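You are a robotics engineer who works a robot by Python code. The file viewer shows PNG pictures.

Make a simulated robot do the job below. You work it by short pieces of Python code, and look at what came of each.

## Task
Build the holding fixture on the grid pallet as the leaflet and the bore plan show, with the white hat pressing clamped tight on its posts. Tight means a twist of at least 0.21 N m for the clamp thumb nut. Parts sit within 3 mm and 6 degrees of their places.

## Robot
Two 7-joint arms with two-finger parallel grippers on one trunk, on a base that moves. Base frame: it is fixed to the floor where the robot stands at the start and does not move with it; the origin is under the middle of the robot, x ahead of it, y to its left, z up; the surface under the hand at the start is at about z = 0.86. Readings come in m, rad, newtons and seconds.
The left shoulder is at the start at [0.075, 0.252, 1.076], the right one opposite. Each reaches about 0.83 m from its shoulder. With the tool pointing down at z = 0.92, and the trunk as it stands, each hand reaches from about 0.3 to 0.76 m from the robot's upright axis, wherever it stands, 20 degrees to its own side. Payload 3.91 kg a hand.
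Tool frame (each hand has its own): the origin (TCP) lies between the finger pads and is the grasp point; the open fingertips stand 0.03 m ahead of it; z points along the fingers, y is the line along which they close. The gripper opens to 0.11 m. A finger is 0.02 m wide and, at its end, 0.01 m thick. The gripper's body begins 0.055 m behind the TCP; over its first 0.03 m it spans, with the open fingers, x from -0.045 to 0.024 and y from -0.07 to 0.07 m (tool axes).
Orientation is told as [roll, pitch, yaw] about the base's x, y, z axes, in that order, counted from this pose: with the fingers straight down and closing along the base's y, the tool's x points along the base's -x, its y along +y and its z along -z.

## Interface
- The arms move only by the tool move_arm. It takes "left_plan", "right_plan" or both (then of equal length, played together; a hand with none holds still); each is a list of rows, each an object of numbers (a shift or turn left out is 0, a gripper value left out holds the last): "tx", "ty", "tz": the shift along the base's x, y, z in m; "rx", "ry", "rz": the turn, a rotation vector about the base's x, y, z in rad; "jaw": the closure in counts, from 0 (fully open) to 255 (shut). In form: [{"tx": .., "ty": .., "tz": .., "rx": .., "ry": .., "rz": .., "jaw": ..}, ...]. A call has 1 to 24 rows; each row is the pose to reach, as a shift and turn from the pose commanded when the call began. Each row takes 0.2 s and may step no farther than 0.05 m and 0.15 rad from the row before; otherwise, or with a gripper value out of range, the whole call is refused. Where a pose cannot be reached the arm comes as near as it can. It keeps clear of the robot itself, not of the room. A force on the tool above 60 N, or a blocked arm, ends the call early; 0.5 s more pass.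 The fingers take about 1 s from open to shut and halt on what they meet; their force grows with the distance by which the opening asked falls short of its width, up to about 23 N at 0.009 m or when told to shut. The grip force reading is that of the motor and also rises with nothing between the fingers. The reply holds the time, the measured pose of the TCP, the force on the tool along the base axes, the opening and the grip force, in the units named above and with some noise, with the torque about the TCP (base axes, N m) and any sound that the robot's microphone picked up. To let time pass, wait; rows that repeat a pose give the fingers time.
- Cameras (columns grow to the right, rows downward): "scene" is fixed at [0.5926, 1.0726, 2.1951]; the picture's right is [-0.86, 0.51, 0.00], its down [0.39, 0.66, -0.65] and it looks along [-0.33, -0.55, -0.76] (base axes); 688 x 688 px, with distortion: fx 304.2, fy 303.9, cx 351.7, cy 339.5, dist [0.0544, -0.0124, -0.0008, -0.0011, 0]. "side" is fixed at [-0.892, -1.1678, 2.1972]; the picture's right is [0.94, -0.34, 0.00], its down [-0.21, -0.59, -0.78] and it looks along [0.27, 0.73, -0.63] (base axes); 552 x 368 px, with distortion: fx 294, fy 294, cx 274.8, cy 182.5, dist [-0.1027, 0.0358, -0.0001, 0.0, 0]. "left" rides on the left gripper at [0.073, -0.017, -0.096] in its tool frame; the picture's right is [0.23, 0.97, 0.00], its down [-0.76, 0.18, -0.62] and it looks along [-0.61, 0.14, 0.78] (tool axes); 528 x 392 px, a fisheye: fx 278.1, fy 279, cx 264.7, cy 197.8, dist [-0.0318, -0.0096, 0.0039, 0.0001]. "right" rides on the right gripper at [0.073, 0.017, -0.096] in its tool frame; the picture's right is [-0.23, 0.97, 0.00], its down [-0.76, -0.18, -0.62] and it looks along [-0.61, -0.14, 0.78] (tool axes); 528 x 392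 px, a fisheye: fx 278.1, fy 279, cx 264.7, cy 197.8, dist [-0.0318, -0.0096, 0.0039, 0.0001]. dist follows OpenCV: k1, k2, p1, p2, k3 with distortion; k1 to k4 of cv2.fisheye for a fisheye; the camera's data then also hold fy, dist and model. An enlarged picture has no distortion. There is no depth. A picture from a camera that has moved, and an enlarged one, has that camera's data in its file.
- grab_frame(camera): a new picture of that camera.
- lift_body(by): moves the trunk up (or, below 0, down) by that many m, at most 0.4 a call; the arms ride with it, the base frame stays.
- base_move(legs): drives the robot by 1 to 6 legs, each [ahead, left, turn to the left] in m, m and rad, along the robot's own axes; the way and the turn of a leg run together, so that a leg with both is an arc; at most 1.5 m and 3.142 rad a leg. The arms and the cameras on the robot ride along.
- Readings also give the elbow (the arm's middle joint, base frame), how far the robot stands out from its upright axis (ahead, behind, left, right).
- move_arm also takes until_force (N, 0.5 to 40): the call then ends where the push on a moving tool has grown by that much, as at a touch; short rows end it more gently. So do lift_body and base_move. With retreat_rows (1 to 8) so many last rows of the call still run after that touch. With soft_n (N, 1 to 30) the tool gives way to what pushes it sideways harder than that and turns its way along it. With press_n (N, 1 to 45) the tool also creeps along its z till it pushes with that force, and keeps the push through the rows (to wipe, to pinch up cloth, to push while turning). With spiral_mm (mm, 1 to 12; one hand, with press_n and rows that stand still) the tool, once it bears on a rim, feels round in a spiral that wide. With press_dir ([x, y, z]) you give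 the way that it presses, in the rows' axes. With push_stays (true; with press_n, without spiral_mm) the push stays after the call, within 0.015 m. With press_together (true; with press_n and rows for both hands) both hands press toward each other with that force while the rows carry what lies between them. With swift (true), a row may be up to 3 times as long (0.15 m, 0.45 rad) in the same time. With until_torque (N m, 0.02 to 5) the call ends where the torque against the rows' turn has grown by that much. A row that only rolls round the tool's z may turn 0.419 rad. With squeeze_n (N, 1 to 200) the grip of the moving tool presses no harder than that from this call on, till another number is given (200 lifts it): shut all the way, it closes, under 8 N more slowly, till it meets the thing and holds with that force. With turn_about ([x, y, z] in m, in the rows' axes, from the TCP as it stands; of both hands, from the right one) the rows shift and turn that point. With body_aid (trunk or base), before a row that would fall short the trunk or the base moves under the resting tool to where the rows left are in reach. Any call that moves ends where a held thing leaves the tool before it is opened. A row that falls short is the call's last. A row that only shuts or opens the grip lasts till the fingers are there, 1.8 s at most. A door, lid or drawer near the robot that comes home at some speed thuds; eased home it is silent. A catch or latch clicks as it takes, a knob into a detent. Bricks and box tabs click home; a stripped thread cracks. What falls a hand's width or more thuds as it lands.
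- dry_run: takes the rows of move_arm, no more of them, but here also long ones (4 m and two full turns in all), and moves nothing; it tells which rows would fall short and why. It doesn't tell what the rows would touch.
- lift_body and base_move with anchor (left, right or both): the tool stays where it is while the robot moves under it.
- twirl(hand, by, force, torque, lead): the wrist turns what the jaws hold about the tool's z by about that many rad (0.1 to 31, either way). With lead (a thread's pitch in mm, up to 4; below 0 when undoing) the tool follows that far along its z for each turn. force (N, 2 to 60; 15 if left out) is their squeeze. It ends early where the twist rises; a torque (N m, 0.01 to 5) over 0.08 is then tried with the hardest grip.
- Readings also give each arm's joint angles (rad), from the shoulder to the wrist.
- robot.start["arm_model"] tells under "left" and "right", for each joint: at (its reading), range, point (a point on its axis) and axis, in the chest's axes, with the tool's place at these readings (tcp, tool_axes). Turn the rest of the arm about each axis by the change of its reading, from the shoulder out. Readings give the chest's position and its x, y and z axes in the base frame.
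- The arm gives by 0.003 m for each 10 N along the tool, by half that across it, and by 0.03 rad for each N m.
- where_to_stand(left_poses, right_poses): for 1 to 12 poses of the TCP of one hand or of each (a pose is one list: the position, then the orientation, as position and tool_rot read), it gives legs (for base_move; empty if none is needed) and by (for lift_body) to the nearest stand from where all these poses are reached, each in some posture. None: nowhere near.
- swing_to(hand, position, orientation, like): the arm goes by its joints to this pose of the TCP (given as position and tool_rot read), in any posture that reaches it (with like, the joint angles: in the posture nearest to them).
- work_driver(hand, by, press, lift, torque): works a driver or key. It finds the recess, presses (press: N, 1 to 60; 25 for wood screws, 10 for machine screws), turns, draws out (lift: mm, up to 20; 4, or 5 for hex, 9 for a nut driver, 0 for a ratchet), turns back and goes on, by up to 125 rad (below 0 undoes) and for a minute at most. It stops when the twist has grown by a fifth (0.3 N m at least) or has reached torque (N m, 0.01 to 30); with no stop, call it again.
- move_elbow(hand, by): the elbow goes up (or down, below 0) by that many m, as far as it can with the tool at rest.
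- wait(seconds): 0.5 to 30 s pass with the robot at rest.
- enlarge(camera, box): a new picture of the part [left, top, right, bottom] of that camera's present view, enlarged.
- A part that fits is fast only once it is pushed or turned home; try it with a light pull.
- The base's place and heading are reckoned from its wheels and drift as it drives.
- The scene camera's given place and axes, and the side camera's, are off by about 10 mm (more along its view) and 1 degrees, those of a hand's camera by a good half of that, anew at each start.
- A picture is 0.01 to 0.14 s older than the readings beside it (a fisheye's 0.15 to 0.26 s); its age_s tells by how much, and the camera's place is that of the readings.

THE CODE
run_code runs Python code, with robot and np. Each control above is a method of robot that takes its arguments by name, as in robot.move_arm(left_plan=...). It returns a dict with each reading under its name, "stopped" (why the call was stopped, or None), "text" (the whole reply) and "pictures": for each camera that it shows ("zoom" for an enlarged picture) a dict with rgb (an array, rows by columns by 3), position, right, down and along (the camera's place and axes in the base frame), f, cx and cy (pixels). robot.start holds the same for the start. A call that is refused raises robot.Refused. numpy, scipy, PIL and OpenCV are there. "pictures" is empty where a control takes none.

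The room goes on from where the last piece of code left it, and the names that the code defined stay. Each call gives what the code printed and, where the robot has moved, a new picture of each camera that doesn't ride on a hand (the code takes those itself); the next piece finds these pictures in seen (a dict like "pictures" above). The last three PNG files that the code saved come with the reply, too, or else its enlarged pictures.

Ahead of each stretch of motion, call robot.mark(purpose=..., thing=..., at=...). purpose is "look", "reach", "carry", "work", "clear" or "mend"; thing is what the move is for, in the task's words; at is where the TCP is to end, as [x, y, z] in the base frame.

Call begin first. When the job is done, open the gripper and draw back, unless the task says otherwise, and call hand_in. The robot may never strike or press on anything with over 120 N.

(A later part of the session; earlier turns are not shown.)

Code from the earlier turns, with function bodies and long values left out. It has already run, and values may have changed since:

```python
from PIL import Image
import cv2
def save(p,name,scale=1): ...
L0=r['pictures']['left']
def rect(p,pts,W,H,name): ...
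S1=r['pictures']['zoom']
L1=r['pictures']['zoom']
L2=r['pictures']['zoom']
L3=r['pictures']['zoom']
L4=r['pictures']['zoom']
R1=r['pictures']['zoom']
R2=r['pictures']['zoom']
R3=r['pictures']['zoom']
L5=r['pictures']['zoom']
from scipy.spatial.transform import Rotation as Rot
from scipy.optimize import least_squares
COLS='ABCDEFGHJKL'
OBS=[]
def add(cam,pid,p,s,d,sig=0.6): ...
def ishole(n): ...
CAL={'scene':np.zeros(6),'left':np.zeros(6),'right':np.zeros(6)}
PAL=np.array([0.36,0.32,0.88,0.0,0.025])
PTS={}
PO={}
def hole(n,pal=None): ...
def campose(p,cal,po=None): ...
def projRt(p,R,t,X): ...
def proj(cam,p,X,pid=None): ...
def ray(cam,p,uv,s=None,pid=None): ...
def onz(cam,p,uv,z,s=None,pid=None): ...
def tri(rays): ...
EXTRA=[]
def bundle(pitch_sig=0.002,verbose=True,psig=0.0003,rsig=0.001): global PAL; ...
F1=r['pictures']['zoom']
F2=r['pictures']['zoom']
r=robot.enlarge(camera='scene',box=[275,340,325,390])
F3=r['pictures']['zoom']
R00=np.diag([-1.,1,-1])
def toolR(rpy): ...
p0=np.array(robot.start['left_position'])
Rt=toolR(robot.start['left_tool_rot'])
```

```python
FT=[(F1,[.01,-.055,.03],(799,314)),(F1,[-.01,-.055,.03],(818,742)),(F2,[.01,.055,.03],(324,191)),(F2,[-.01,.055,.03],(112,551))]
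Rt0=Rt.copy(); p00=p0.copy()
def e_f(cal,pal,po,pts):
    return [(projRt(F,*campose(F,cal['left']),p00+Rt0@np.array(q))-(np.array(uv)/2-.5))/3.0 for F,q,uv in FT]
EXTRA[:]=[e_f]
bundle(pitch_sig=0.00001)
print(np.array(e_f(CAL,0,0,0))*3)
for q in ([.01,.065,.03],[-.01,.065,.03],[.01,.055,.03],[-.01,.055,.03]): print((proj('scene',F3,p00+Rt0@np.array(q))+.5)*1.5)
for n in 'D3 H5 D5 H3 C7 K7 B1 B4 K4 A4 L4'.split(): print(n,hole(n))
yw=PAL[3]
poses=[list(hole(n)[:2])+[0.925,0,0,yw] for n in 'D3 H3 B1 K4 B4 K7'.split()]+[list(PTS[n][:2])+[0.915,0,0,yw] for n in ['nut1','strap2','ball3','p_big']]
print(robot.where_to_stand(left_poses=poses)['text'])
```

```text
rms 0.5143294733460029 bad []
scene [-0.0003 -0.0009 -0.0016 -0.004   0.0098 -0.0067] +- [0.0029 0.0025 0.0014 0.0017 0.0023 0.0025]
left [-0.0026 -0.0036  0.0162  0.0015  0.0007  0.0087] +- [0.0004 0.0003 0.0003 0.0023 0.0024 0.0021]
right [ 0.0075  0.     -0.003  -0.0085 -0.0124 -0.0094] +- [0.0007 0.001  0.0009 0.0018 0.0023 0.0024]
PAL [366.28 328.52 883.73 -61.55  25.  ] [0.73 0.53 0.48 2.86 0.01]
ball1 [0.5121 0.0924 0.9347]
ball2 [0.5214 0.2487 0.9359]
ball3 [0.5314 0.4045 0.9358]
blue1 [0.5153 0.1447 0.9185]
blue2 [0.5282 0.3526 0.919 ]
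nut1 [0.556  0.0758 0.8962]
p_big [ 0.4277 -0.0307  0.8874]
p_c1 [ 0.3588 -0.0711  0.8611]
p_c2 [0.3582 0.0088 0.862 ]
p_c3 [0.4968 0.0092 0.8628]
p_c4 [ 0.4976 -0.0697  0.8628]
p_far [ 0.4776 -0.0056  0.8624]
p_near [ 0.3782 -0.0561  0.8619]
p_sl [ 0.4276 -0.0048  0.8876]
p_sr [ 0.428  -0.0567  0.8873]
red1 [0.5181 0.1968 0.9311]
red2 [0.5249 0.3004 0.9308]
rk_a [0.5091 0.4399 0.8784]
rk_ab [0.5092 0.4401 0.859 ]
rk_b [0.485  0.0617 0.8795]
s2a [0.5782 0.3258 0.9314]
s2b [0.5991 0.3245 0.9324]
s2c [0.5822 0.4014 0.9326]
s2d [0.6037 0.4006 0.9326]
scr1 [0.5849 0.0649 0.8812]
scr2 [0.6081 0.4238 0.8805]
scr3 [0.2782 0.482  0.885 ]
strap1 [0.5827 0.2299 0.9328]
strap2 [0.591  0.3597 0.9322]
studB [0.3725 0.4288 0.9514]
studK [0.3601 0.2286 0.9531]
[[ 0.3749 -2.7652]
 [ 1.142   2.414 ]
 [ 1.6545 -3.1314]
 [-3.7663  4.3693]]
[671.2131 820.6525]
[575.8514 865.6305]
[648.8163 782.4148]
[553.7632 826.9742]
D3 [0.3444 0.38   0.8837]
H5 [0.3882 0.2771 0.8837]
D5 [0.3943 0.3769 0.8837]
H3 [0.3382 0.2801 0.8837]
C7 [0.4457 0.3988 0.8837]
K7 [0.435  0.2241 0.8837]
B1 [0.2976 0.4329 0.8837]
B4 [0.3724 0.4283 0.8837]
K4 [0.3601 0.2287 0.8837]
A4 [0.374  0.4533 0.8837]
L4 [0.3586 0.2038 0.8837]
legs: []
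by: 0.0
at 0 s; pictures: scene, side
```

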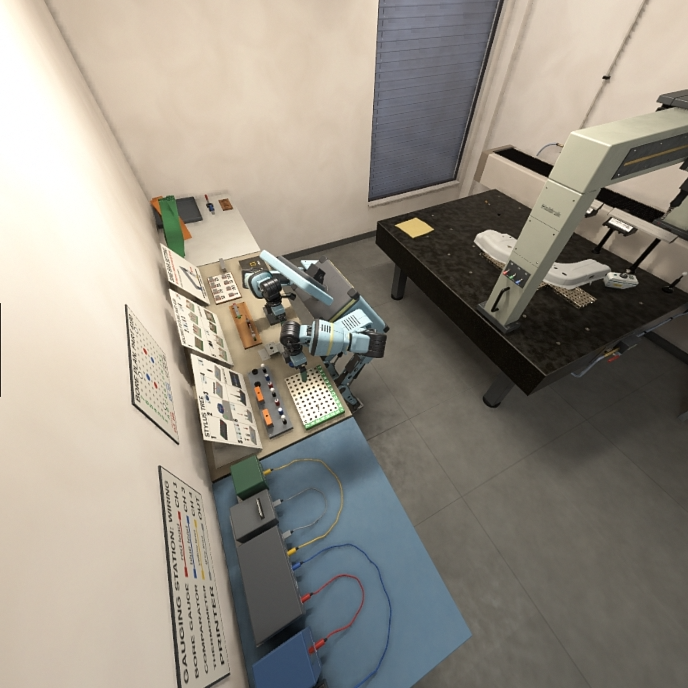

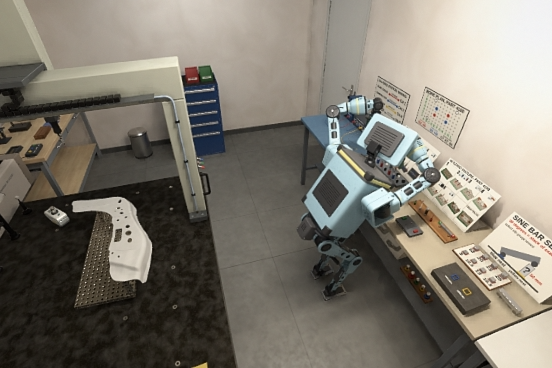

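```python
ST=dict(robot.start)
def upd(r):
    global ST
    if 'left_position' in r: ST=r
    return r
def pos(h='left'): return np.array(ST[h+'_position'],float)
def rot(h='left'): return Rot.from_euler('xyz',ST[h+'_tool_rot'])
def jaw(g): return float(np.clip(255*(1-g/0.11),0,255))
def show(r,h='left'):
    print('t',r.get('time'),'stop',r['stopped'],'| p',np.array(r[h+'_position']),'r',np.array(r[h+'_tool_rot']),'F',np.array(r[h+'_wrist_force']),'T',np.array(r[h+'_ft_torque']),'gap',r[h+'_finger_gap'],r[h+'_gripper_force'])
    known=('time','left_','right_','trunk','robot x','stands','chest')
    for l in r['text'].split('\n'):
        if not l.startswith(known) or 'mean' in l: print('   ',l)
def plan(wps,yaw=None,gap=None,h='left',v=0.04,blend=0.04,rspan=(0.0,0.9),gspan=(0.0,0.6),rpy=None,nmin=3,w=0.13):
    P=[pos(h)]+[np.array(q,float) for q in wps]; pts=[P[0]]
    for i in range(1,len(P)-1):
        a,b,c=P[i-1],P[i],P[i+1]; la,lc=np.linalg.norm(a-b),np.linalg.norm(c-b)
        bl=blend[i-1] if isinstance(blend,(list,tuple)) else blend
        A=b+(a-b)/la*min(bl,la*(1 if i==1 else .5)); C=b+(c-b)/lc*min(bl,lc*(1 if i==len(P)-2 else .5))
        pts+=[(1-t)**2*A+2*t*(1-t)*b+t*t*C for t in np.linspace(0,1,15)]
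    pts=np.array(pts+[P[-1]]); s=np.r_[0,np.cumsum(np.linalg.norm(np.diff(pts,axis=0),axis=1))]; L=s[-1]
    if rpy is None and yaw is not None: rpy=[0,0,yaw]
    rv=np.zeros(3) if rpy is None else (Rot.from_euler('xyz',rpy)*rot(h).inv()).as_rotvec()
    g0=ST[h+'_finger_gap']
    for n in range(nmin,25):
        k=np.arange(n)+.5; sp=np.minimum(1,np.minimum(k/2.0,(n-k)/2.5)); u=np.cumsum(sp)/sp.sum()
        fr=np.clip((u-rspan[0])/(rspan[1]-rspan[0]),0,1)
        if np.max(np.diff(np.r_[0,u]))*L<=v and np.max(np.diff(np.r_[0,fr]))*np.linalg.norm(rv)<=w: break
    rows=[]
    for ui,f in zip(u,fr):
        q=np.array([np.interp(ui*L,s,pts[:,j]) for j in range(3)])-P[0]; rr=rv*f
        row=dict(tx=q[0],ty=q[1],tz=q[2],rx=rr[0],ry=rr[1],rz=rr[2])
        if gap is not None:
            fg=np.clip((ui-gspan[0])/(gspan[1]-gspan[0]),0,1)
            if fg>0: row['jaw']=jaw(g0+(gap-g0)*fg)
        rows.append({k:float(x) for k,x in row.items()})
    return rows
def go(wps,h='left',extra=[],kw={},**k):
    rows=plan(wps,h=h,**k); rows+=[dict(rows[-1],**e) for e in extra]
    r=upd(robot.move_arm(**{h+'_plan':rows},**kw)); show(r,h); return r
def zoomat(cam,X,half=45,name=None,s=2):
    fr=robot.grab_frame(camera=cam)['pictures'][cam] if cam in('left','right') else robot.start['pictures'][cam]
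    u,v=proj(cam,fr,X); H,W=fr['rgb'].shape[:2]
    box=[int(max(0,u-half)),int(max(0,v-half)),int(min(W,u+half)),int(min(H,v+half))]
    p=robot.enlarge(camera=cam,box=box)['pictures']['zoom']
    if name: save(p,name,s)
    return p
YW=float(PAL[3])
tg=np.r_[PTS['blue2'][:2],0.985]
rows=plan([tg+[0,0,0.06],tg],yaw=YW,gap=0.04,blend=0.06)
print(len(rows),robot.dry_run(left_plan=rows)['text'])
robot.mark(purpose='reach',thing='blue post',at=[float(tg[0]),float(tg[1]),0.92])
r=go([tg+[0,0,0.06],tg],yaw=YW,gap=0.04,blend=0.06); print(r['text'], r['pictures'].keys())
fr=robot.grab_frame(camera='left')['pictures']['left']; save(fr,'a.png',2)
A1=zoomat('left',PTS['blue2']+[0.015,0,0],100,'b.png',2.5)
A2=robot.enlarge(camera='left',box=[150,0,350,60])['pictures']['zoom']; save(A2,'c.png',2.5)
```

```text
9 every row is in reach
t 2.2 stop None | p [0.5261 0.3498 0.982 ] r [ 0.005  0.001 -0.057] F [0.4 0.9 0.5] T [ 0.03 -0.01  0.  ] gap 0.0404 0.2
    left joints allow a turn about the tool's z of: [3.491, -2.618]
time: 2.2
left_position: [0.5261, 0.3498, 0.982]
left_tool_rot: [0.005, 0.001, -0.057]
left_wrist_force: [0.4, 0.9, 0.5]
left_ft_torque: [0.03, -0.01, 0.0]
left_finger_gap: 0.0404
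left_gripper_force: 0.2
left_joint angles: [-0.159, 2.365, 0.592, 1.679, 2.135, -1.271, 0.463]
left_elbow: [0.2557, 0.4723, 1.2478]
right_position: [0.3636, 0.0345, 1.1498]
right_tool_rot: [0.0, -0.001, 0.0]
right_wrist_force: [0.1, -0.1, -0.5]
right_ft_torque: [-0.01, -0.02, -0.02]
right_finger_gap: 0.1099
right_gripper_force: 0.0
right_joint angles: [2.45, 0.044, -1.098, 1.625, 1.965, -2.011, 1.751]
right_elbow: [0.3853, -0.2384, 1.1956]
left joints allow a turn about the tool's z of: [3.491, -2.618]
trunk travel left (down, up): [-0.339, 0.175]
robot x, y, heading: [0.0033, 0.0012, 0.0]
stands out: [0.578, 0.309, 0.554, 0.32]
chest position: [0.0572, 0.0003, 1.0848]
chest axes: [[0.8534, 0.0, -0.5212], [0.0, 1.0, 0.0], [0.5212, 0.0, 0.8534]] dict_keys([])
at 2 s; pictures: scene, side, a.png, b.png, c.png
```

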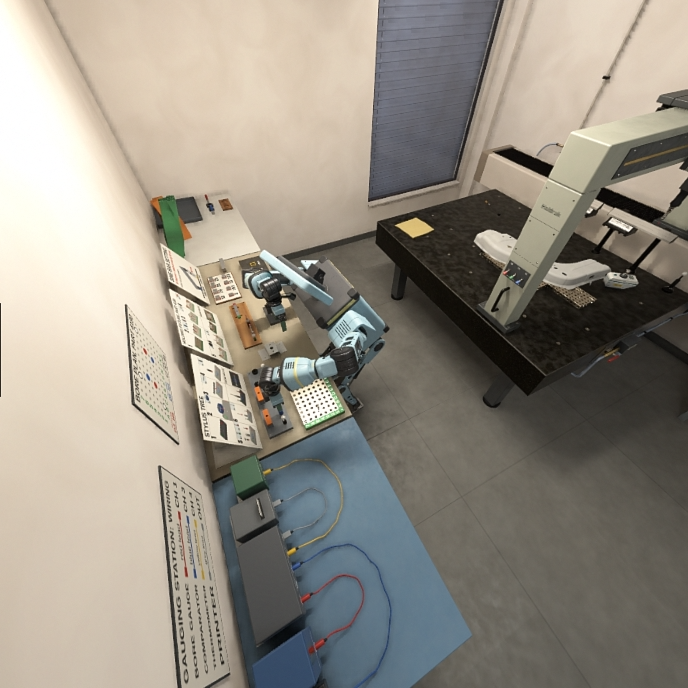

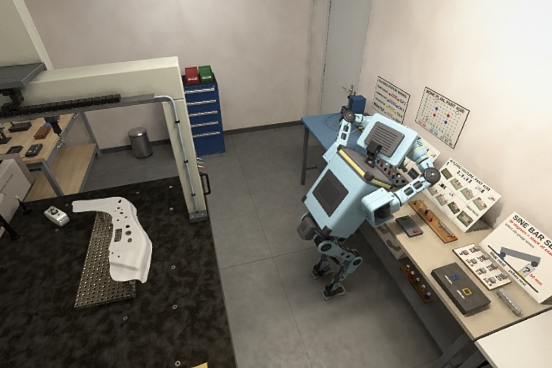

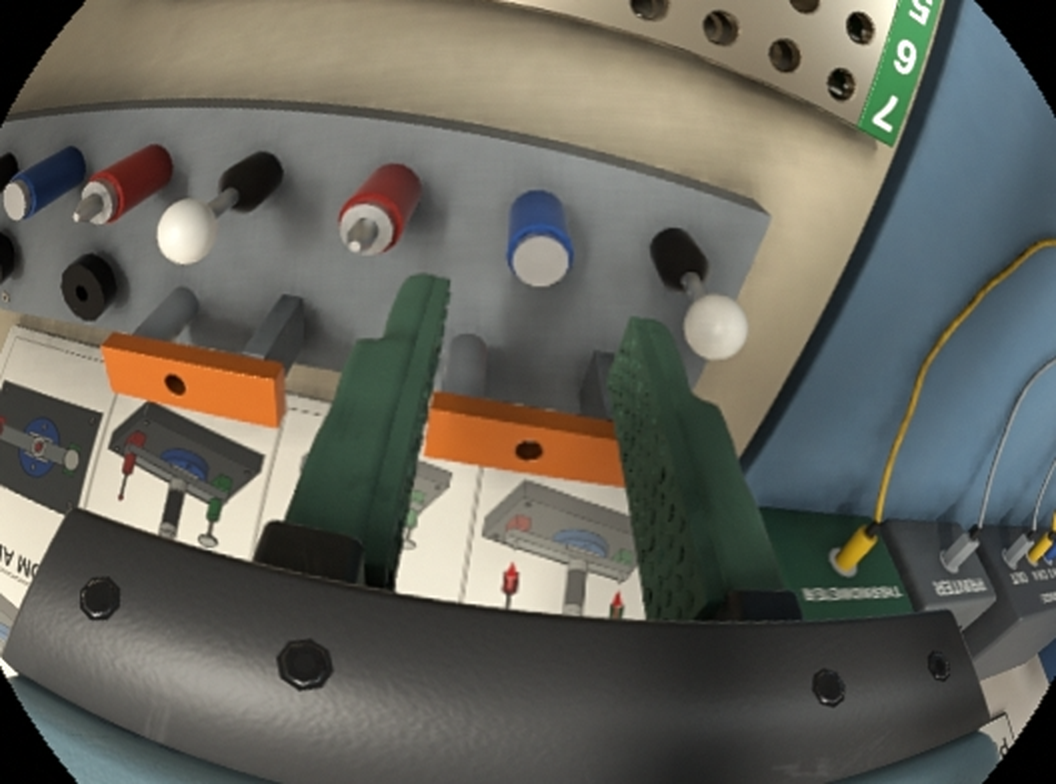

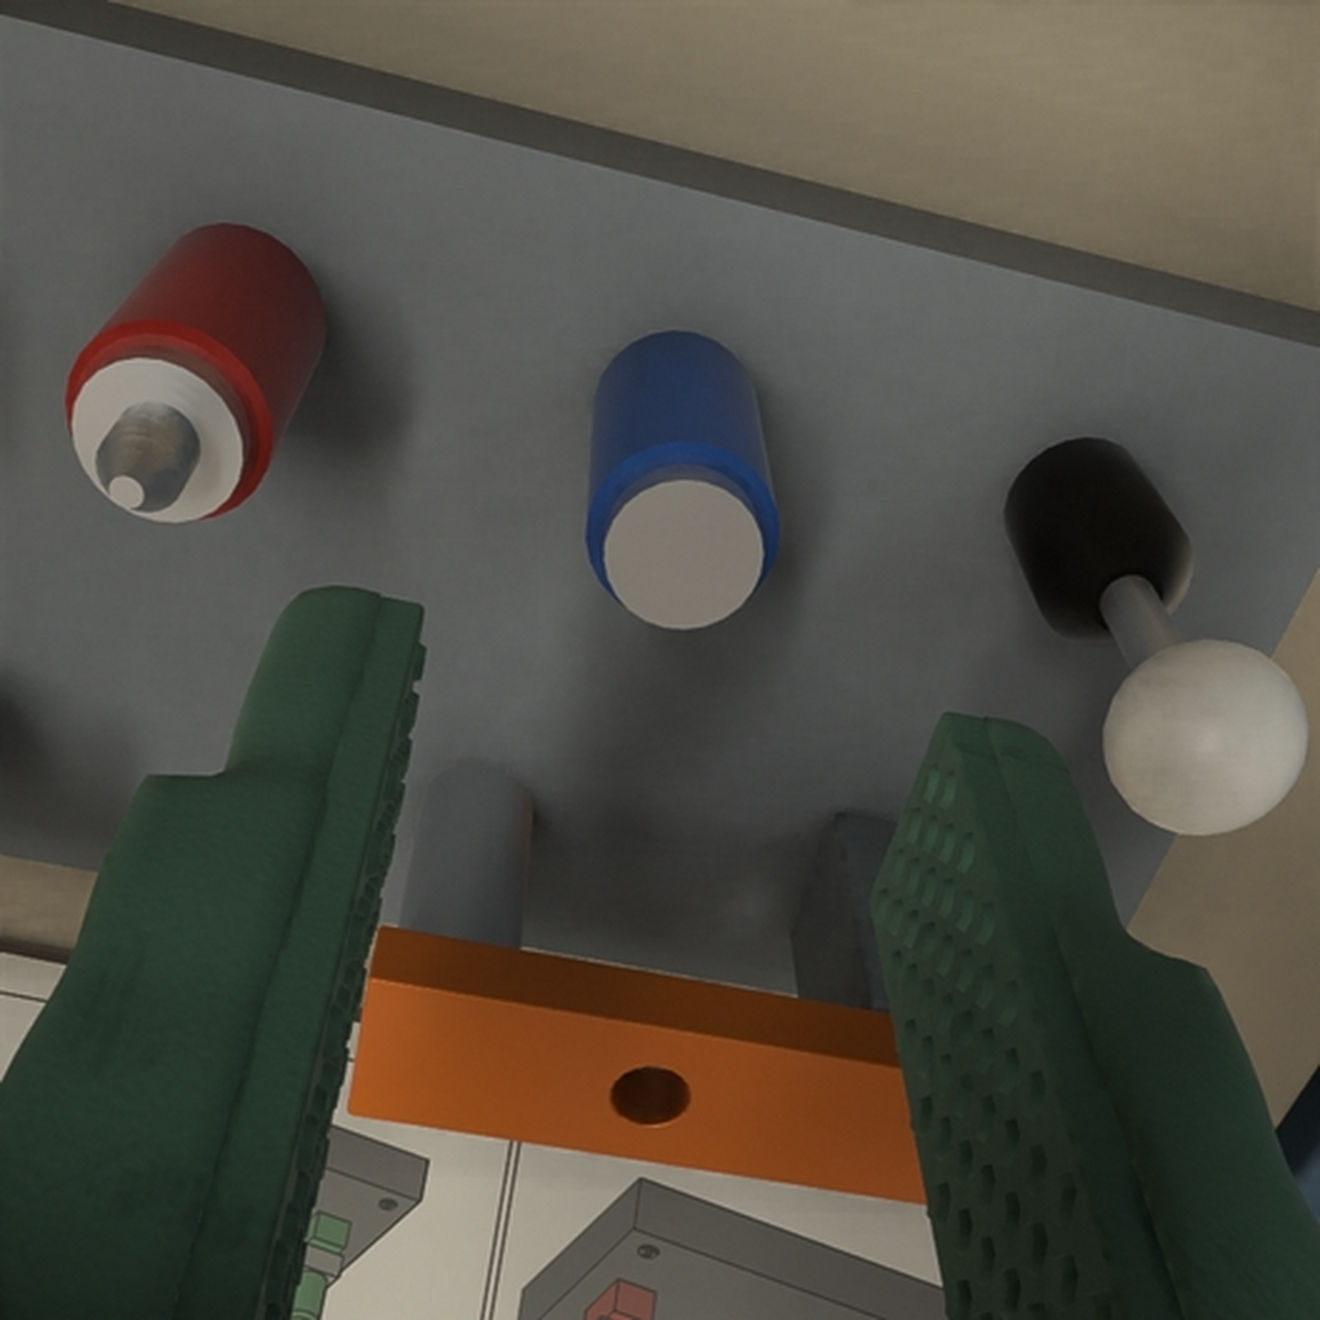

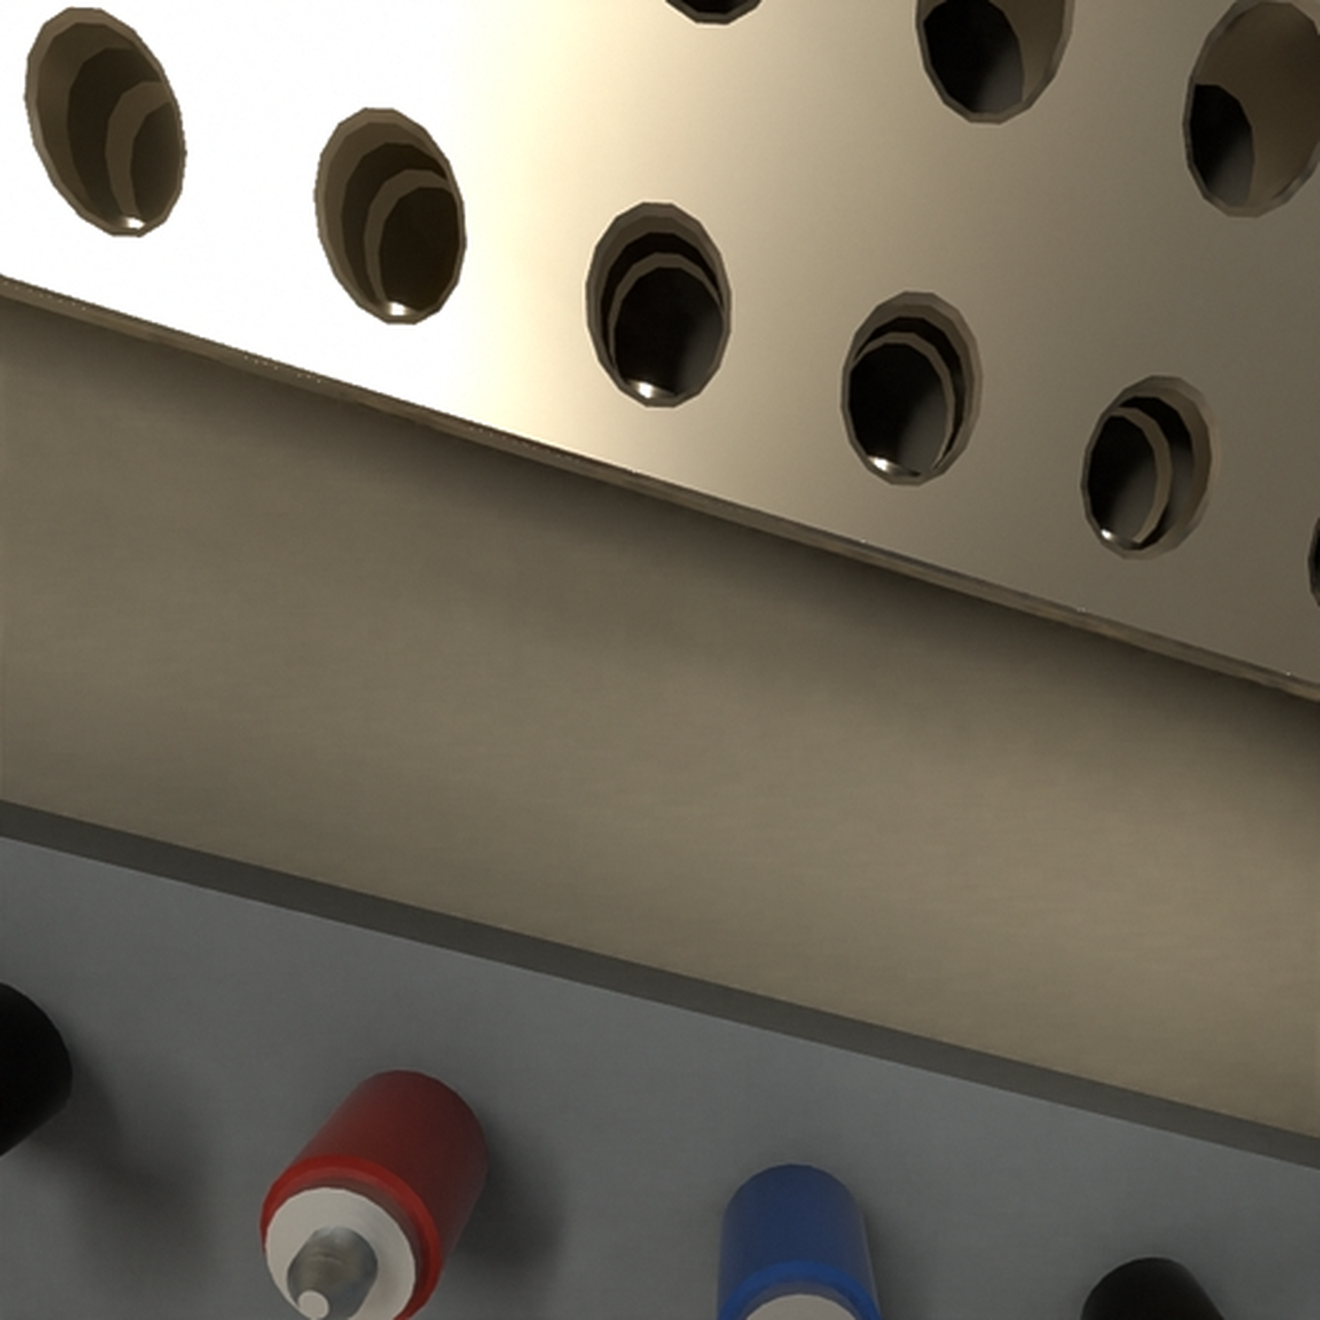

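```python
print(fr['position'],A1['position'],A2['position'],pos()+toolR(ST['left_tool_rot'])@np.array([.073,-.017,-.096]), Rt0.T@(L0['position']-p00))
for n in ['blue2','red2','ball3','strap2']: print(n,(proj('left',A1,PTS[n])+.5)*2.5)
for n in ['G7','F7','E7','D7','C7']: print(n,(proj('left',A2,hole(n))+.5)*2.5)
A3=robot.enlarge(camera='left',box=[340,5,450,120])['pictures']['zoom']; save(A3,'a.png',2.5)
A4=robot.enlarge(camera='left',box=[5,80,145,215])['pictures']['zoom']; save(A4,'b.png',2.5)
S2=robot.enlarge(camera='scene',box=[250,375,310,435])['pictures']['zoom']; save(S2,'c.png',1.5)
print(A3['position'],A4['position'])
```

```text
[0.4527 0.3368 1.0775] [0.4527 0.3368 1.0775] [0.4527 0.3368 1.0775] [0.4523 0.3365 1.078 ] [ 0.0736 -0.016  -0.094 ]
blue2 [689.5933 589.9177]
red2 [119.5494 529.2811]
ball3 [1219.8188  778.9796]
strap2 [ 655.2492 1134.2685]
G7 [384.1612 230.7915]
F7 [658.4084 320.0181]
E7 [916.8786 404.1115]
D7 [1160.895   483.5025]
C7 [1391.6371  558.5746]
[0.4527 0.3368 1.0775] [0.4527 0.3368 1.0775]
at 2 s; pictures: a.png, b.png, c.png
```

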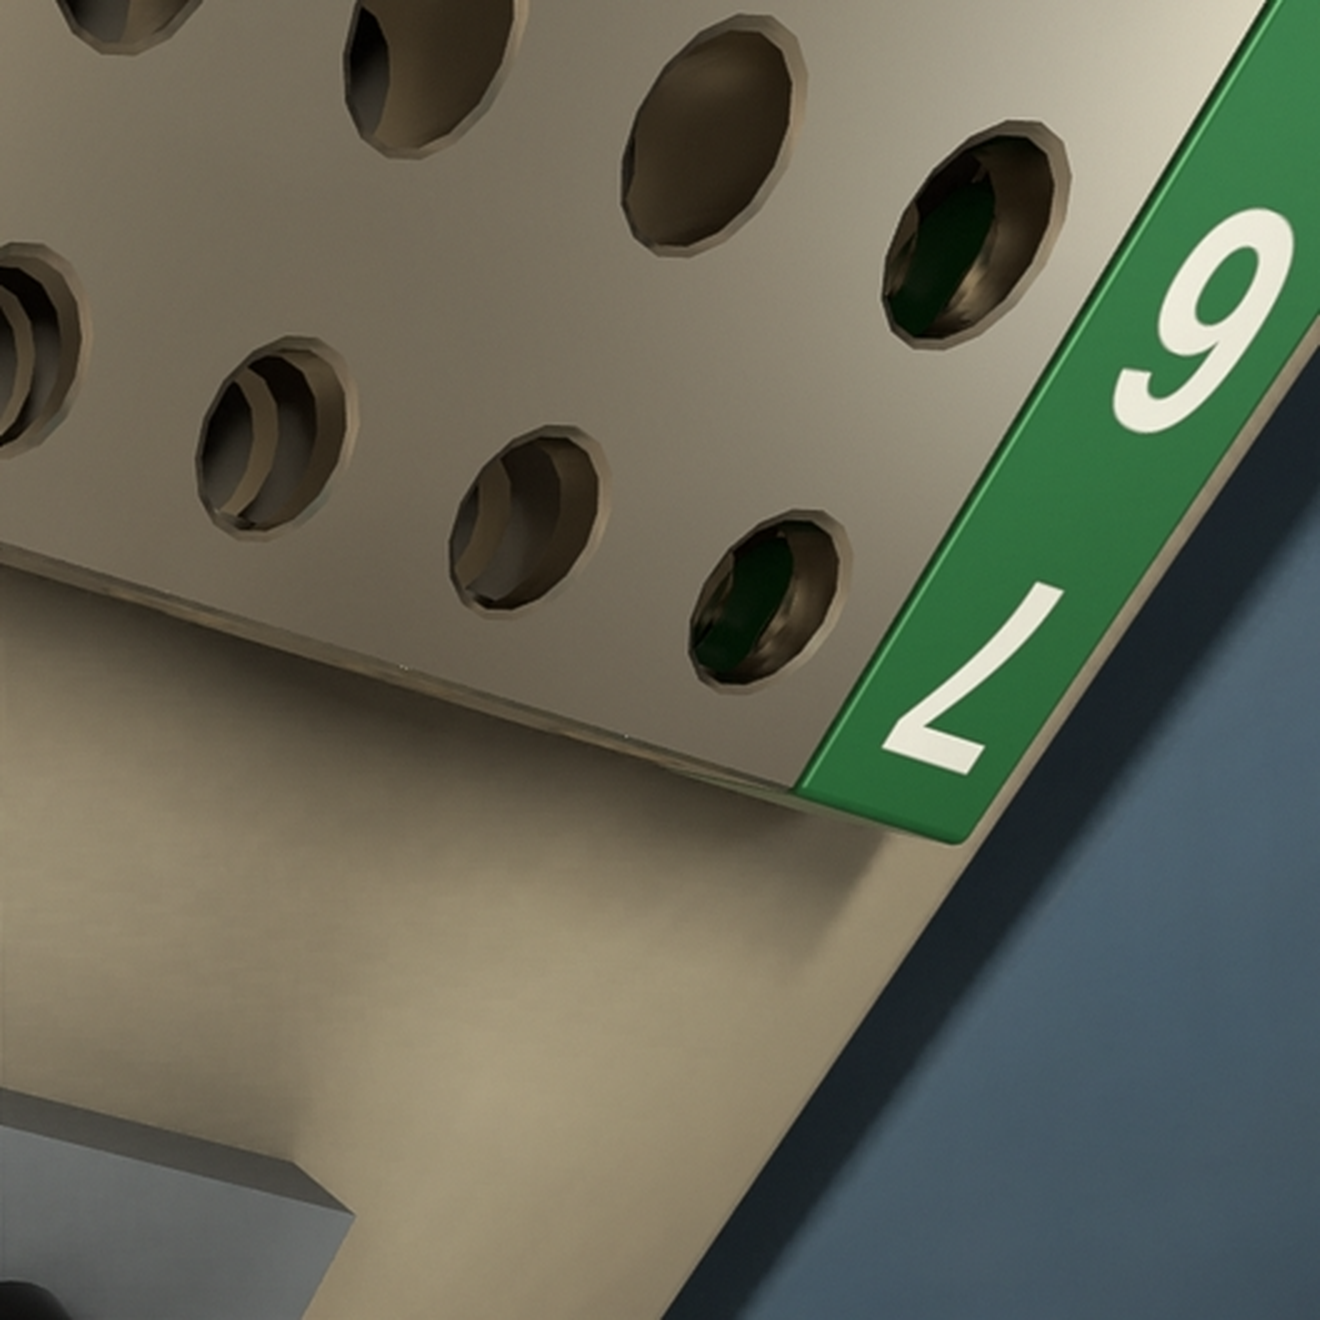

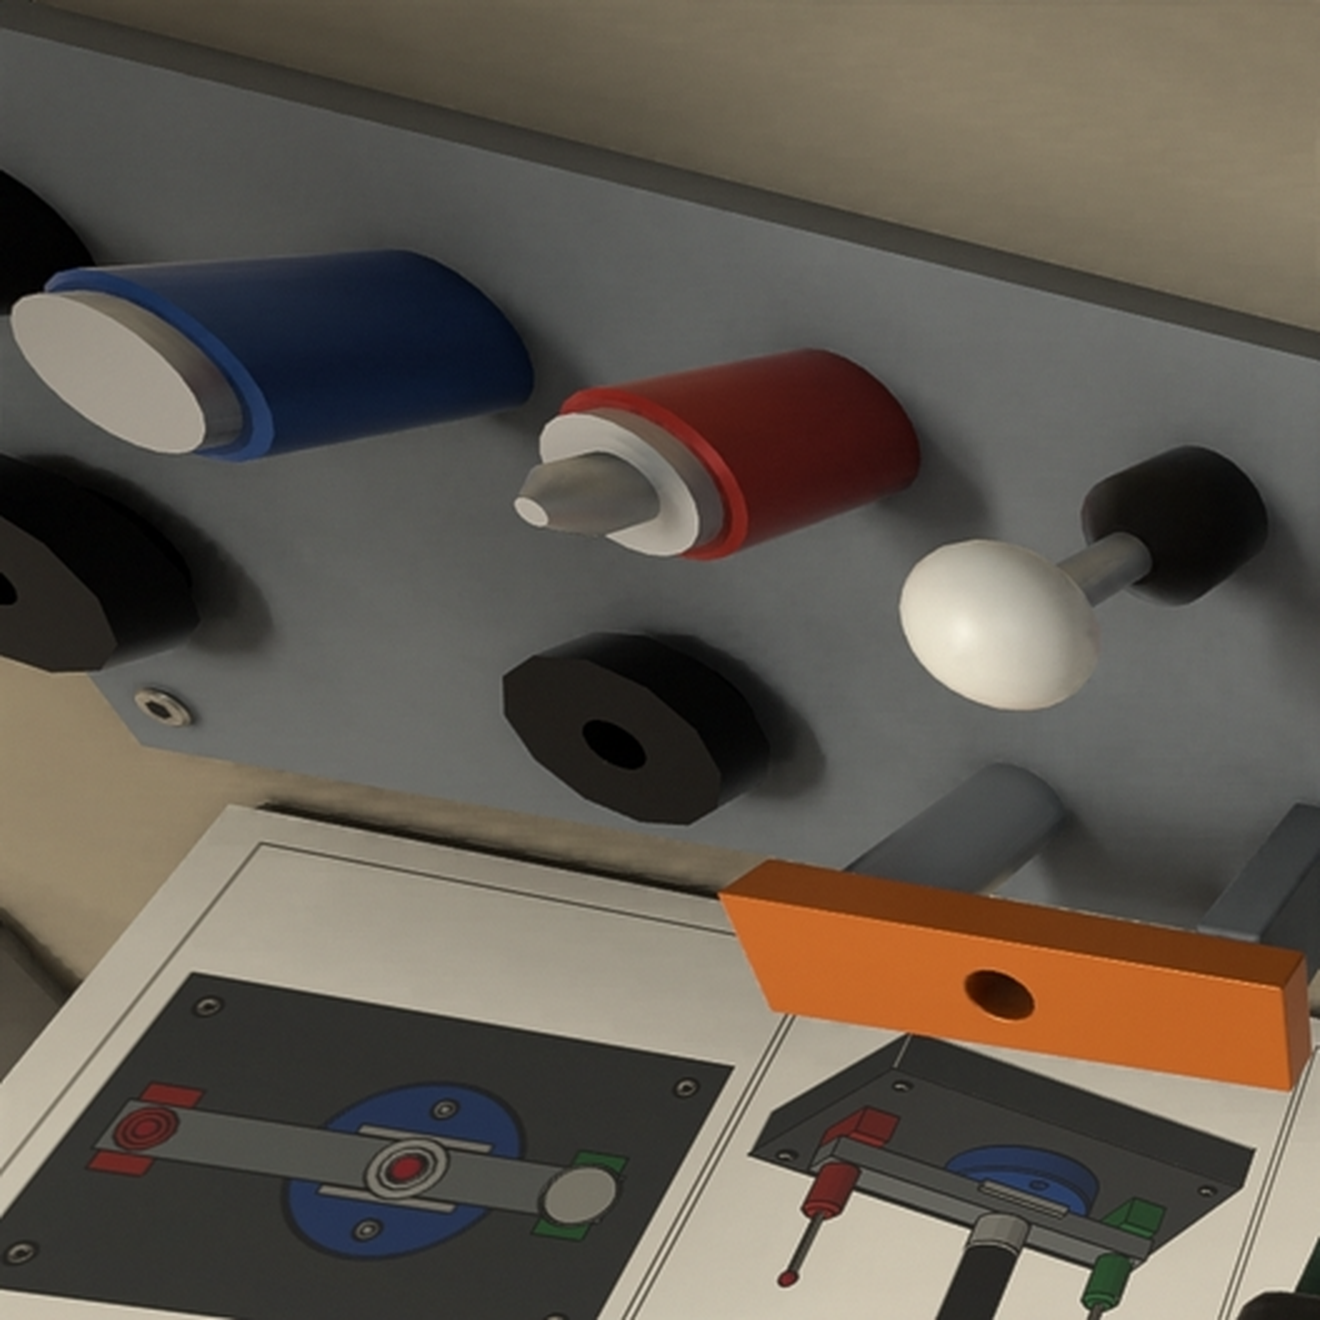

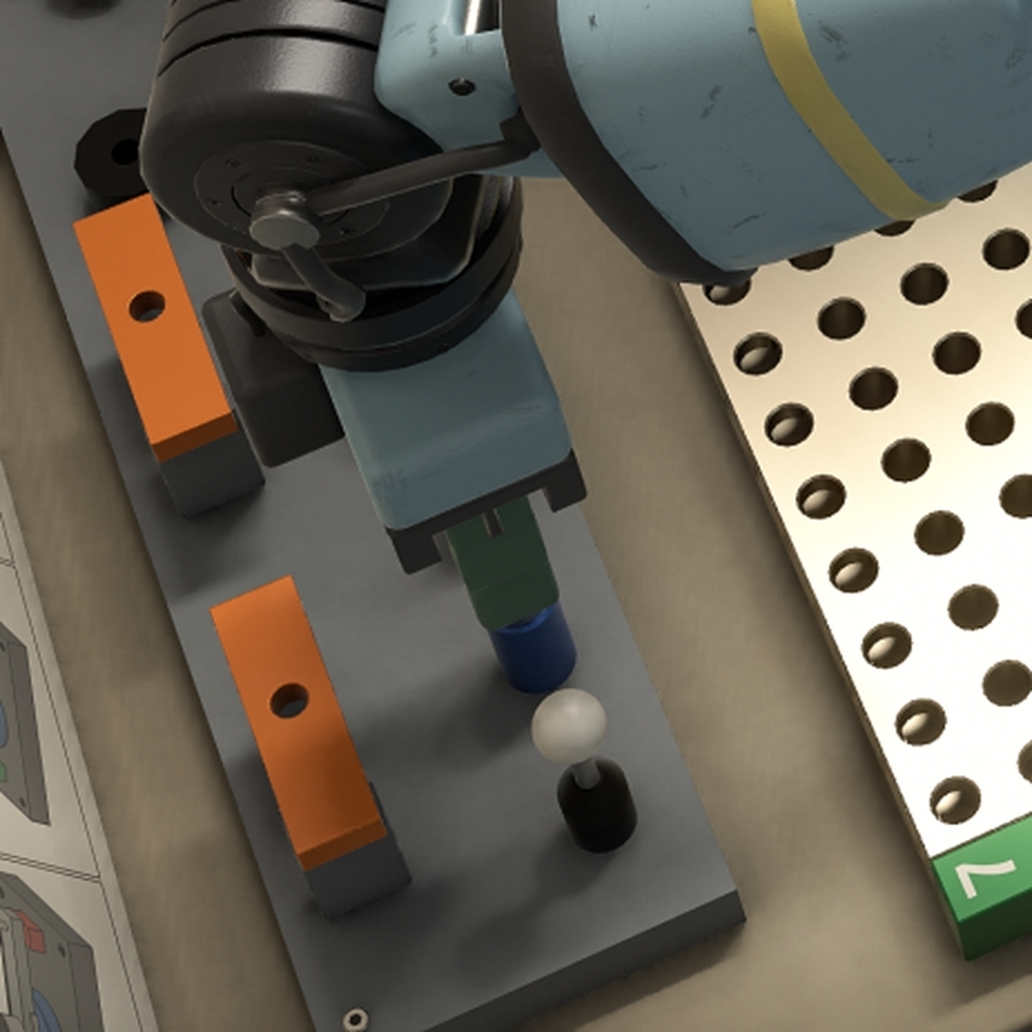

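```python
add('left','l1',A1,2.5,dict(blue2=(684,554),red2=(126,491),ball3=(1205,737),strap2=(650,1096),s2a=(369,978),s2b=(348,1112)),0.8)
add('left','l1',A2,2.5,dict(H7=(106,124),G7=(391,217),F7=(659,306),E7=(912,389),D7=(1151,468)),0.8)
add('left','l1',A3,2.5,dict(C7=(277,439),B7=(530,522),A7=(770,602),A6=(975,237),B6=(713,137),rk_a=(355,1215),rk_ab=(296,1163)),0.8)
add('left','l1',A4,2.5,dict(blue1=(110,373),red1=(531,512),ball2=(1001,624),nut2=(614,744),scr1=(161,708),strap1=(999,995),s1a=(719,893),s1b=(773,1009),s1c=(1285,988),s1d=(1289,1090)),0.8)
add('scene','s',S1,2.2,dict(nut2=(292,511)))
add('scene','s',S2,1.5,dict(s1b=(73,224),s1c=(231,410),s1d=(154,446)),1.0)
bundle(pitch_sig=0.00001)
print(np.array(e_f(CAL,0,0,0))*3); print(PO)
EXTRA[:]=[]
bundle(pitch_sig=0.002,verbose=False); print(PO)
```

```text
rms 0.5451829762483854 bad [('s', 'red2', array([-1.8,  0.7]))]
scene [-0.0016  0.0011  0.0005 -0.0033  0.0117 -0.0053] +- [0.0028 0.0024 0.0017 0.0015 0.0021 0.002 ]
left [-0.0025 -0.003   0.0163  0.0061 -0.0003  0.0095] +- [0.0003 0.0003 0.0003 0.0018 0.0018 0.002 ]
right [ 0.0069 -0.0023 -0.0022 -0.0065 -0.0135 -0.0079] +- [0.0006 0.0012 0.0013 0.0017 0.0019 0.0022]
PAL [364.64 328.34 881.67 -63.96  25.01] [0.41 0.45 1.45 2.39 0.01]
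ball1 [0.5099 0.0922 0.9328]
ball2 [0.5196 0.2482 0.9335]
ball3 [0.5299 0.4038 0.9334]
blue1 [0.513  0.1445 0.9167]
blue2 [0.5266 0.352  0.9167]
nut1 [0.5537 0.0753 0.8939]
nut2 [0.568  0.1541 0.8936]
p_big [ 0.4252 -0.0308  0.8857]
p_c1 [ 0.3562 -0.0708  0.8602]
p_c2 [0.3557 0.0088 0.8607]
p_c3 [0.4943 0.0088 0.8608]
p_c4 [ 0.4948 -0.0699  0.8609]
p_far [ 0.475  -0.0059  0.8604]
p_near [ 0.3755 -0.056   0.8607]
p_sl [ 0.4251 -0.005   0.8858]
p_sr [ 0.4253 -0.0567  0.8857]
red1 [0.5165 0.1964 0.9289]
red2 [0.5234 0.2999 0.9284]
rk_a [0.5075 0.4394 0.8762]
rk_ab [0.5075 0.4396 0.8568]
rk_b [0.4827 0.0613 0.8774]
s1b [0.5893 0.1941 0.9293]
s1c [0.5723 0.2722 0.93  ]
s1d [0.5939 0.2704 0.9294]
s2a [0.5765 0.325  0.9292]
s2b [0.5974 0.3237 0.9299]
s2c [0.5806 0.4007 0.9302]
s2d [0.6022 0.3998 0.9302]
scr1 [0.5829 0.0639 0.878 ]
scr2 [0.6065 0.423  0.8778]
scr3 [0.277  0.4822 0.8833]
strap1 [0.5808 0.2292 0.9299]
strap2 [0.5894 0.359  0.9297]
studB [0.3714 0.4287 0.9495]
studK [0.3585 0.2284 0.951 ]
[[ 0.3958 -2.6701]
 [ 1.1134  2.8057]
 [ 1.3934 -3.8403]
 [-3.4746  4.4502]]
{'l0': array([-0.0001, -0.0001, -0.0021,  0.0006,  0.0005, -0.0012]), 'r0': array([-0.    ,  0.    , -0.    , -0.0002, -0.    , -0.    ]), 'l1': array([ 0.0001,  0.0001,  0.0022, -0.0006, -0.0003,  0.0011])}
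rms 0.5591481988030492 bad [('s', 'red2', array([-1.9,  0.7]))]
scene [ 0.005  -0.003  -0.0237 -0.0026  0.0114 -0.007 ] +- [0.0054 0.0047 0.0046 0.0016 0.0028 0.003 ]
left [-0.0001 -0.0009  0.0111  0.008   0.0009  0.0084] +- [0.0029 0.0029 0.005  0.002  0.0024 0.0033]
right [ 0.0032 -0.0006 -0.009  -0.0056 -0.0123 -0.0092] +- [0.003  0.0028 0.0049 0.0017 0.0026 0.0033]
PAL [361.43 330.01 882.25 -62.27  25.41] [3.78 2.91 4.52 3.78 0.06]
{'l0': array([-0.0006, -0.0001, -0.0003,  0.0007,  0.0011, -0.0012]), 'r0': array([-0.    ,  0.    ,  0.    , -0.0002, -0.    ,  0.    ]), 'l1': array([ 0.0007,  0.    ,  0.0003, -0.0006, -0.0009,  0.001 ])}
at 2 s; pictures: none, as the robot has not moved
```

```python
r=upd(robot.wait(seconds=0.5)); show(r)
A3b=robot.enlarge(camera='left',box=[340,5,450,120])['pictures']['zoom']
print(A3b['position'],A3b['age_s'],A3['age_s'],A3b['cx'],A3['cx'])
g=lambda p:cv2.cvtColor(p['rgb'],cv2.COLOR_RGB2GRAY).astype(np.float32)
print(cv2.phaseCorrelate(g(A3),g(A3b)))
AM=robot.start['arm_model']
def fk(q,r,h='left'):
    m=AM[h]; T=np.eye(4)
    for i in range(7):
        ax=np.array(m['axis'][i]); ax=ax/np.linalg.norm(ax); pt=np.array(m['point'][i]); R=Rot.from_rotvec(ax*(q[i]-m['at'][i])).as_matrix()
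        Ti=np.eye(4); Ti[:3,:3]=R; Ti[:3,3]=pt-R@pt; T=T@Ti
    C=np.array(r['chest axes']).T
    return np.array(r['chest position'])+C@(T[:3,:3]@np.array(m['tcp'])+T[:3,3]), C@T[:3,:3]@np.array(m['tool_axes']).T
print(fk(robot.start['left_joint angles'],robot.start)[0],robot.start['left_position']); print(fk(r['left_joint angles'],r)[0],r['left_position'])
```

```text
t 2.7 stop None | p [0.526  0.3498 0.9824] r [ 0.005  0.001 -0.057] F [-0.2  0.9 -0.3] T [-0.02  0.01  0.  ] gap 0.0404 0.1
    left_mean force: [-0.16, -0.12, 0.25]
    right_mean force: [0.59, -0.04, -0.04]
[0.4526 0.3368 1.0778] 0.211 0.236 -175.2 -175.2
((12.394747800706625, 2.5081551492436915), 0.28509981069054624)
[0.4085 0.3652 1.198 ] [0.4097, 0.3658, 1.2007]
[0.5263 0.3493 0.982 ] [0.526, 0.3498, 0.9824]
at 3 s; pictures: scene, side, 035_zoom.png
```

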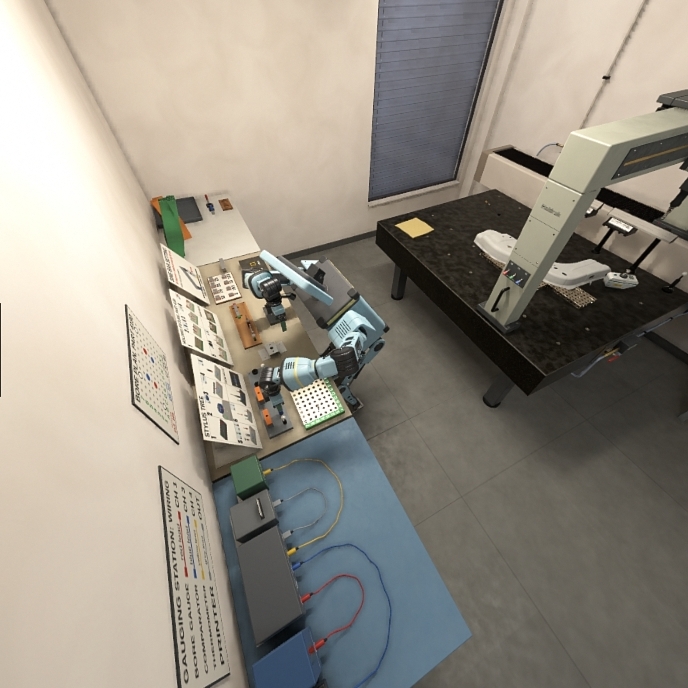

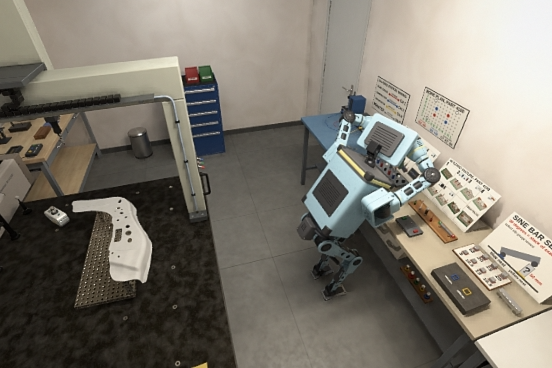

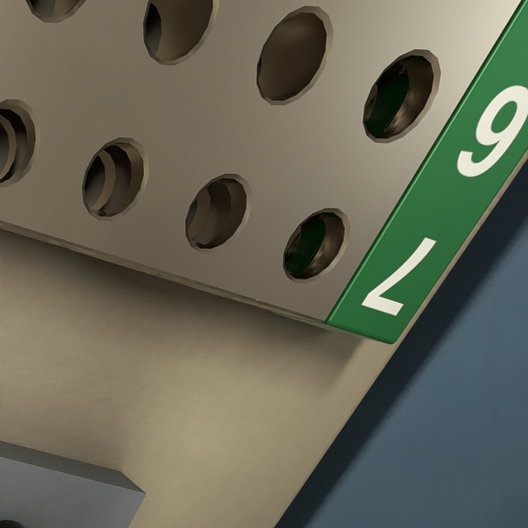

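```python
from scipy.ndimage import map_coordinates, gaussian_filter
def samp(p,uv):
    if '_f' not in p: p['_f']=np.sqrt(p['rgb'].astype(np.float32)+4)*16
    return np.stack([map_coordinates(p['_f'][...,c],[uv[...,1],uv[...,0]],order=1,mode='constant',cval=np.nan) for c in range(3)],-1)
def circ(cam,p,C,r,srch=0.003,pid=None,free_r=True,tol=0.0004,ang=None):
    """fit a horizontal circle near C; returns centre(3d), radius, inlier share"""
    R,t=campose(p,CAL[cam],PO.get(pid)); C=np.array(C,float)
    a=np.linspace(0,2*np.pi,48,endpoint=False) if ang is None else ang; D=np.stack([np.cos(a),np.sin(a),0*a],-1)
    px=np.linalg.norm(C-t)/p['f']; st=max(0.00015,px*0.5); dl=max(0.00025,px*0.8)
    g=np.arange(-srch,srch+1e-9,st); G=np.stack(np.meshgrid(g,g,[0.],indexing='ij'),-1).reshape(-1,3)
    Q=C+G[:,None,:]
    d=np.linalg.norm(samp(p,projRt(p,R,t,Q+D*(r+dl)))-samp(p,projRt(p,R,t,Q+D*(r-dl))),axis=-1)
    o=np.linalg.norm(samp(p,projRt(p,R,t,Q+D*(r+dl)))-samp(p,projRt(p,R,t,Q+D*(r+3.5*dl))),axis=-1)
    sc=np.nansum(np.minimum(d,40)-0.7*np.minimum(o,40),1); C=C+G[np.argmax(sc)]
    for it in range(2):
        rr=r+np.linspace(-tol-dl,tol+dl,31); I=samp(p,projRt(p,R,t,C+D[:,None,:]*rr[None,:,None]))
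        gr=np.linalg.norm(I[:,4:]-I[:,:-4],axis=-1); ok=~np.isnan(gr).any(1); gr=np.nan_to_num(gr); k=gr.argmax(1); ok&=gr.max(1)>3
        if ok.sum()<12: return None
        E=(C+D*rr[2:-2][k][:,None])[ok,:2]
        s=least_squares(lambda x:np.r_[(np.linalg.norm(E-x[:2],axis=1)-x[2])/0.0001,(x[2]-r)/(0.001 if free_r else 0.000003)],np.r_[C[:2],r],loss='cauchy',x_scale=1e-4)
        C=np.r_[s.x[:2],C[2]]
    return C,s.x[2],(np.abs(s.fun[:-1])<max(2,px/0.0002)).sum()/len(a)
def inpic(cam,p,X,m=0):
    R,t=campose(p,CAL[cam]); H,W=p['rgb'].shape[:2]
    for d in([m,0,0],[-m,0,0],[0,m,0],[0,-m,0]):
        if ((X+d-t)@R)[2]<0.02: return False
        u,v=projRt(p,R,t,X+d)
        if not(0<u<W-1 and 0<v<H-1): return False
    return True
def draw(cam,p,circs,name,s=2,pid=None,pts=[]):
    im=cv2.resize(p['rgb'],None,fx=s,fy=s,interpolation=cv2.INTER_CUBIC); a=np.linspace(0,2*np.pi,36,endpoint=False)
    for C,r in circs:
        for uv in (proj(cam,p,np.array(C)+r*np.stack([np.cos(a),np.sin(a),0*a],-1),pid)+.5)*s-.5: cv2.circle(im,tuple(int(round(x*8)) for x in uv),8,(0,255,0),-1,cv2.LINE_AA,3)
    for X in pts:
        uv=(proj(cam,p,X,pid)+.5)*s-.5; cv2.drawMarker(im,tuple(int(round(x)) for x in uv),(255,0,255),cv2.MARKER_CROSS,14,1)
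    if name: Image.fromarray(im).save(name)
    return im
A1b=zoomat('left',PTS['blue2']+[0.015,0,0],100); A2b=robot.enlarge(camera='left',box=[150,0,350,60])['pictures']['zoom']; A4b=robot.enlarge(camera='left',box=[0,80,145,215])['pictures']['zoom']
ALLH=[c+str(i) for c in COLS for i in range(1,8) if c+str(i) not in('B4','K4')]
ims=[];NEW=[]
for p in(A1b,A2b,A3b,A4b):
    cs=[]
    for n,X,r in [(n,hole(n),0.0063) for n in ALLH]+[(n,PTS[n],r) for n,r in(('blue1',.008),('blue2',.008),('red1',.0015),('red2',.0015),('strap1',.0045),('strap2',.0045),('nut2',.004))]:
        if inpic('left',p,X,r):
            o=circ('left',p,X,r)
            if o: print(n,(o[0]-X)*1000,round(o[1]*1000,2),round(o[2],2)); cs.append(o[:2]); NEW.append(('left','l2',p,n,proj('left',p,o[0]),0.6))
    ims.append(draw('left',p,cs,None,1.5))
Image.fromarray(np.vstack([np.hstack(ims[:2]),np.hstack(ims[2:])])).save('a.png')
```

```text
blue2 [ 0.7781 -2.2877  0.    ] 7.93 0.23
red2 [ 2.0483 -1.3019  0.    ] 1.61 1.0
strap2 [3.5512 0.3265 0.    ] 4.79 0.83
D7 [ 0.3372 -0.4687  0.    ] 5.92 0.81
E7 [ 0.5266 -0.3332  0.    ] 6.18 0.73
F7 [0.4859 0.1873 0.    ] 6.15 0.71
G7 [0.2214 0.3647 0.    ] 5.88 0.71
H7 [0.4165 1.119  0.    ] 6.14 0.42
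A6 [-0.489  2.159  0.   ] 6.5 0.77
A7 [-0.0303  2.0184  0.    ] 6.47 0.81
B6 [-0.5894  1.5412  0.    ] 6.54 0.77
B7 [-0.1132  1.4229  0.    ] 6.52 0.73
C7 [-0.1373  1.178   0.    ] 6.35 0.81
blue1 [ 0.0111 -0.0946  0.    ] 8.15 0.54
red1 [-0.6518 -3.1142  0.    ] 1.04 0.54
strap1 [ 3.1068 -3.055   0.    ] 4.86 0.88
nut2 [ 2.2177 -4.252   0.    ] 4.35 0.96
at 3 s; pictures: a.png
```

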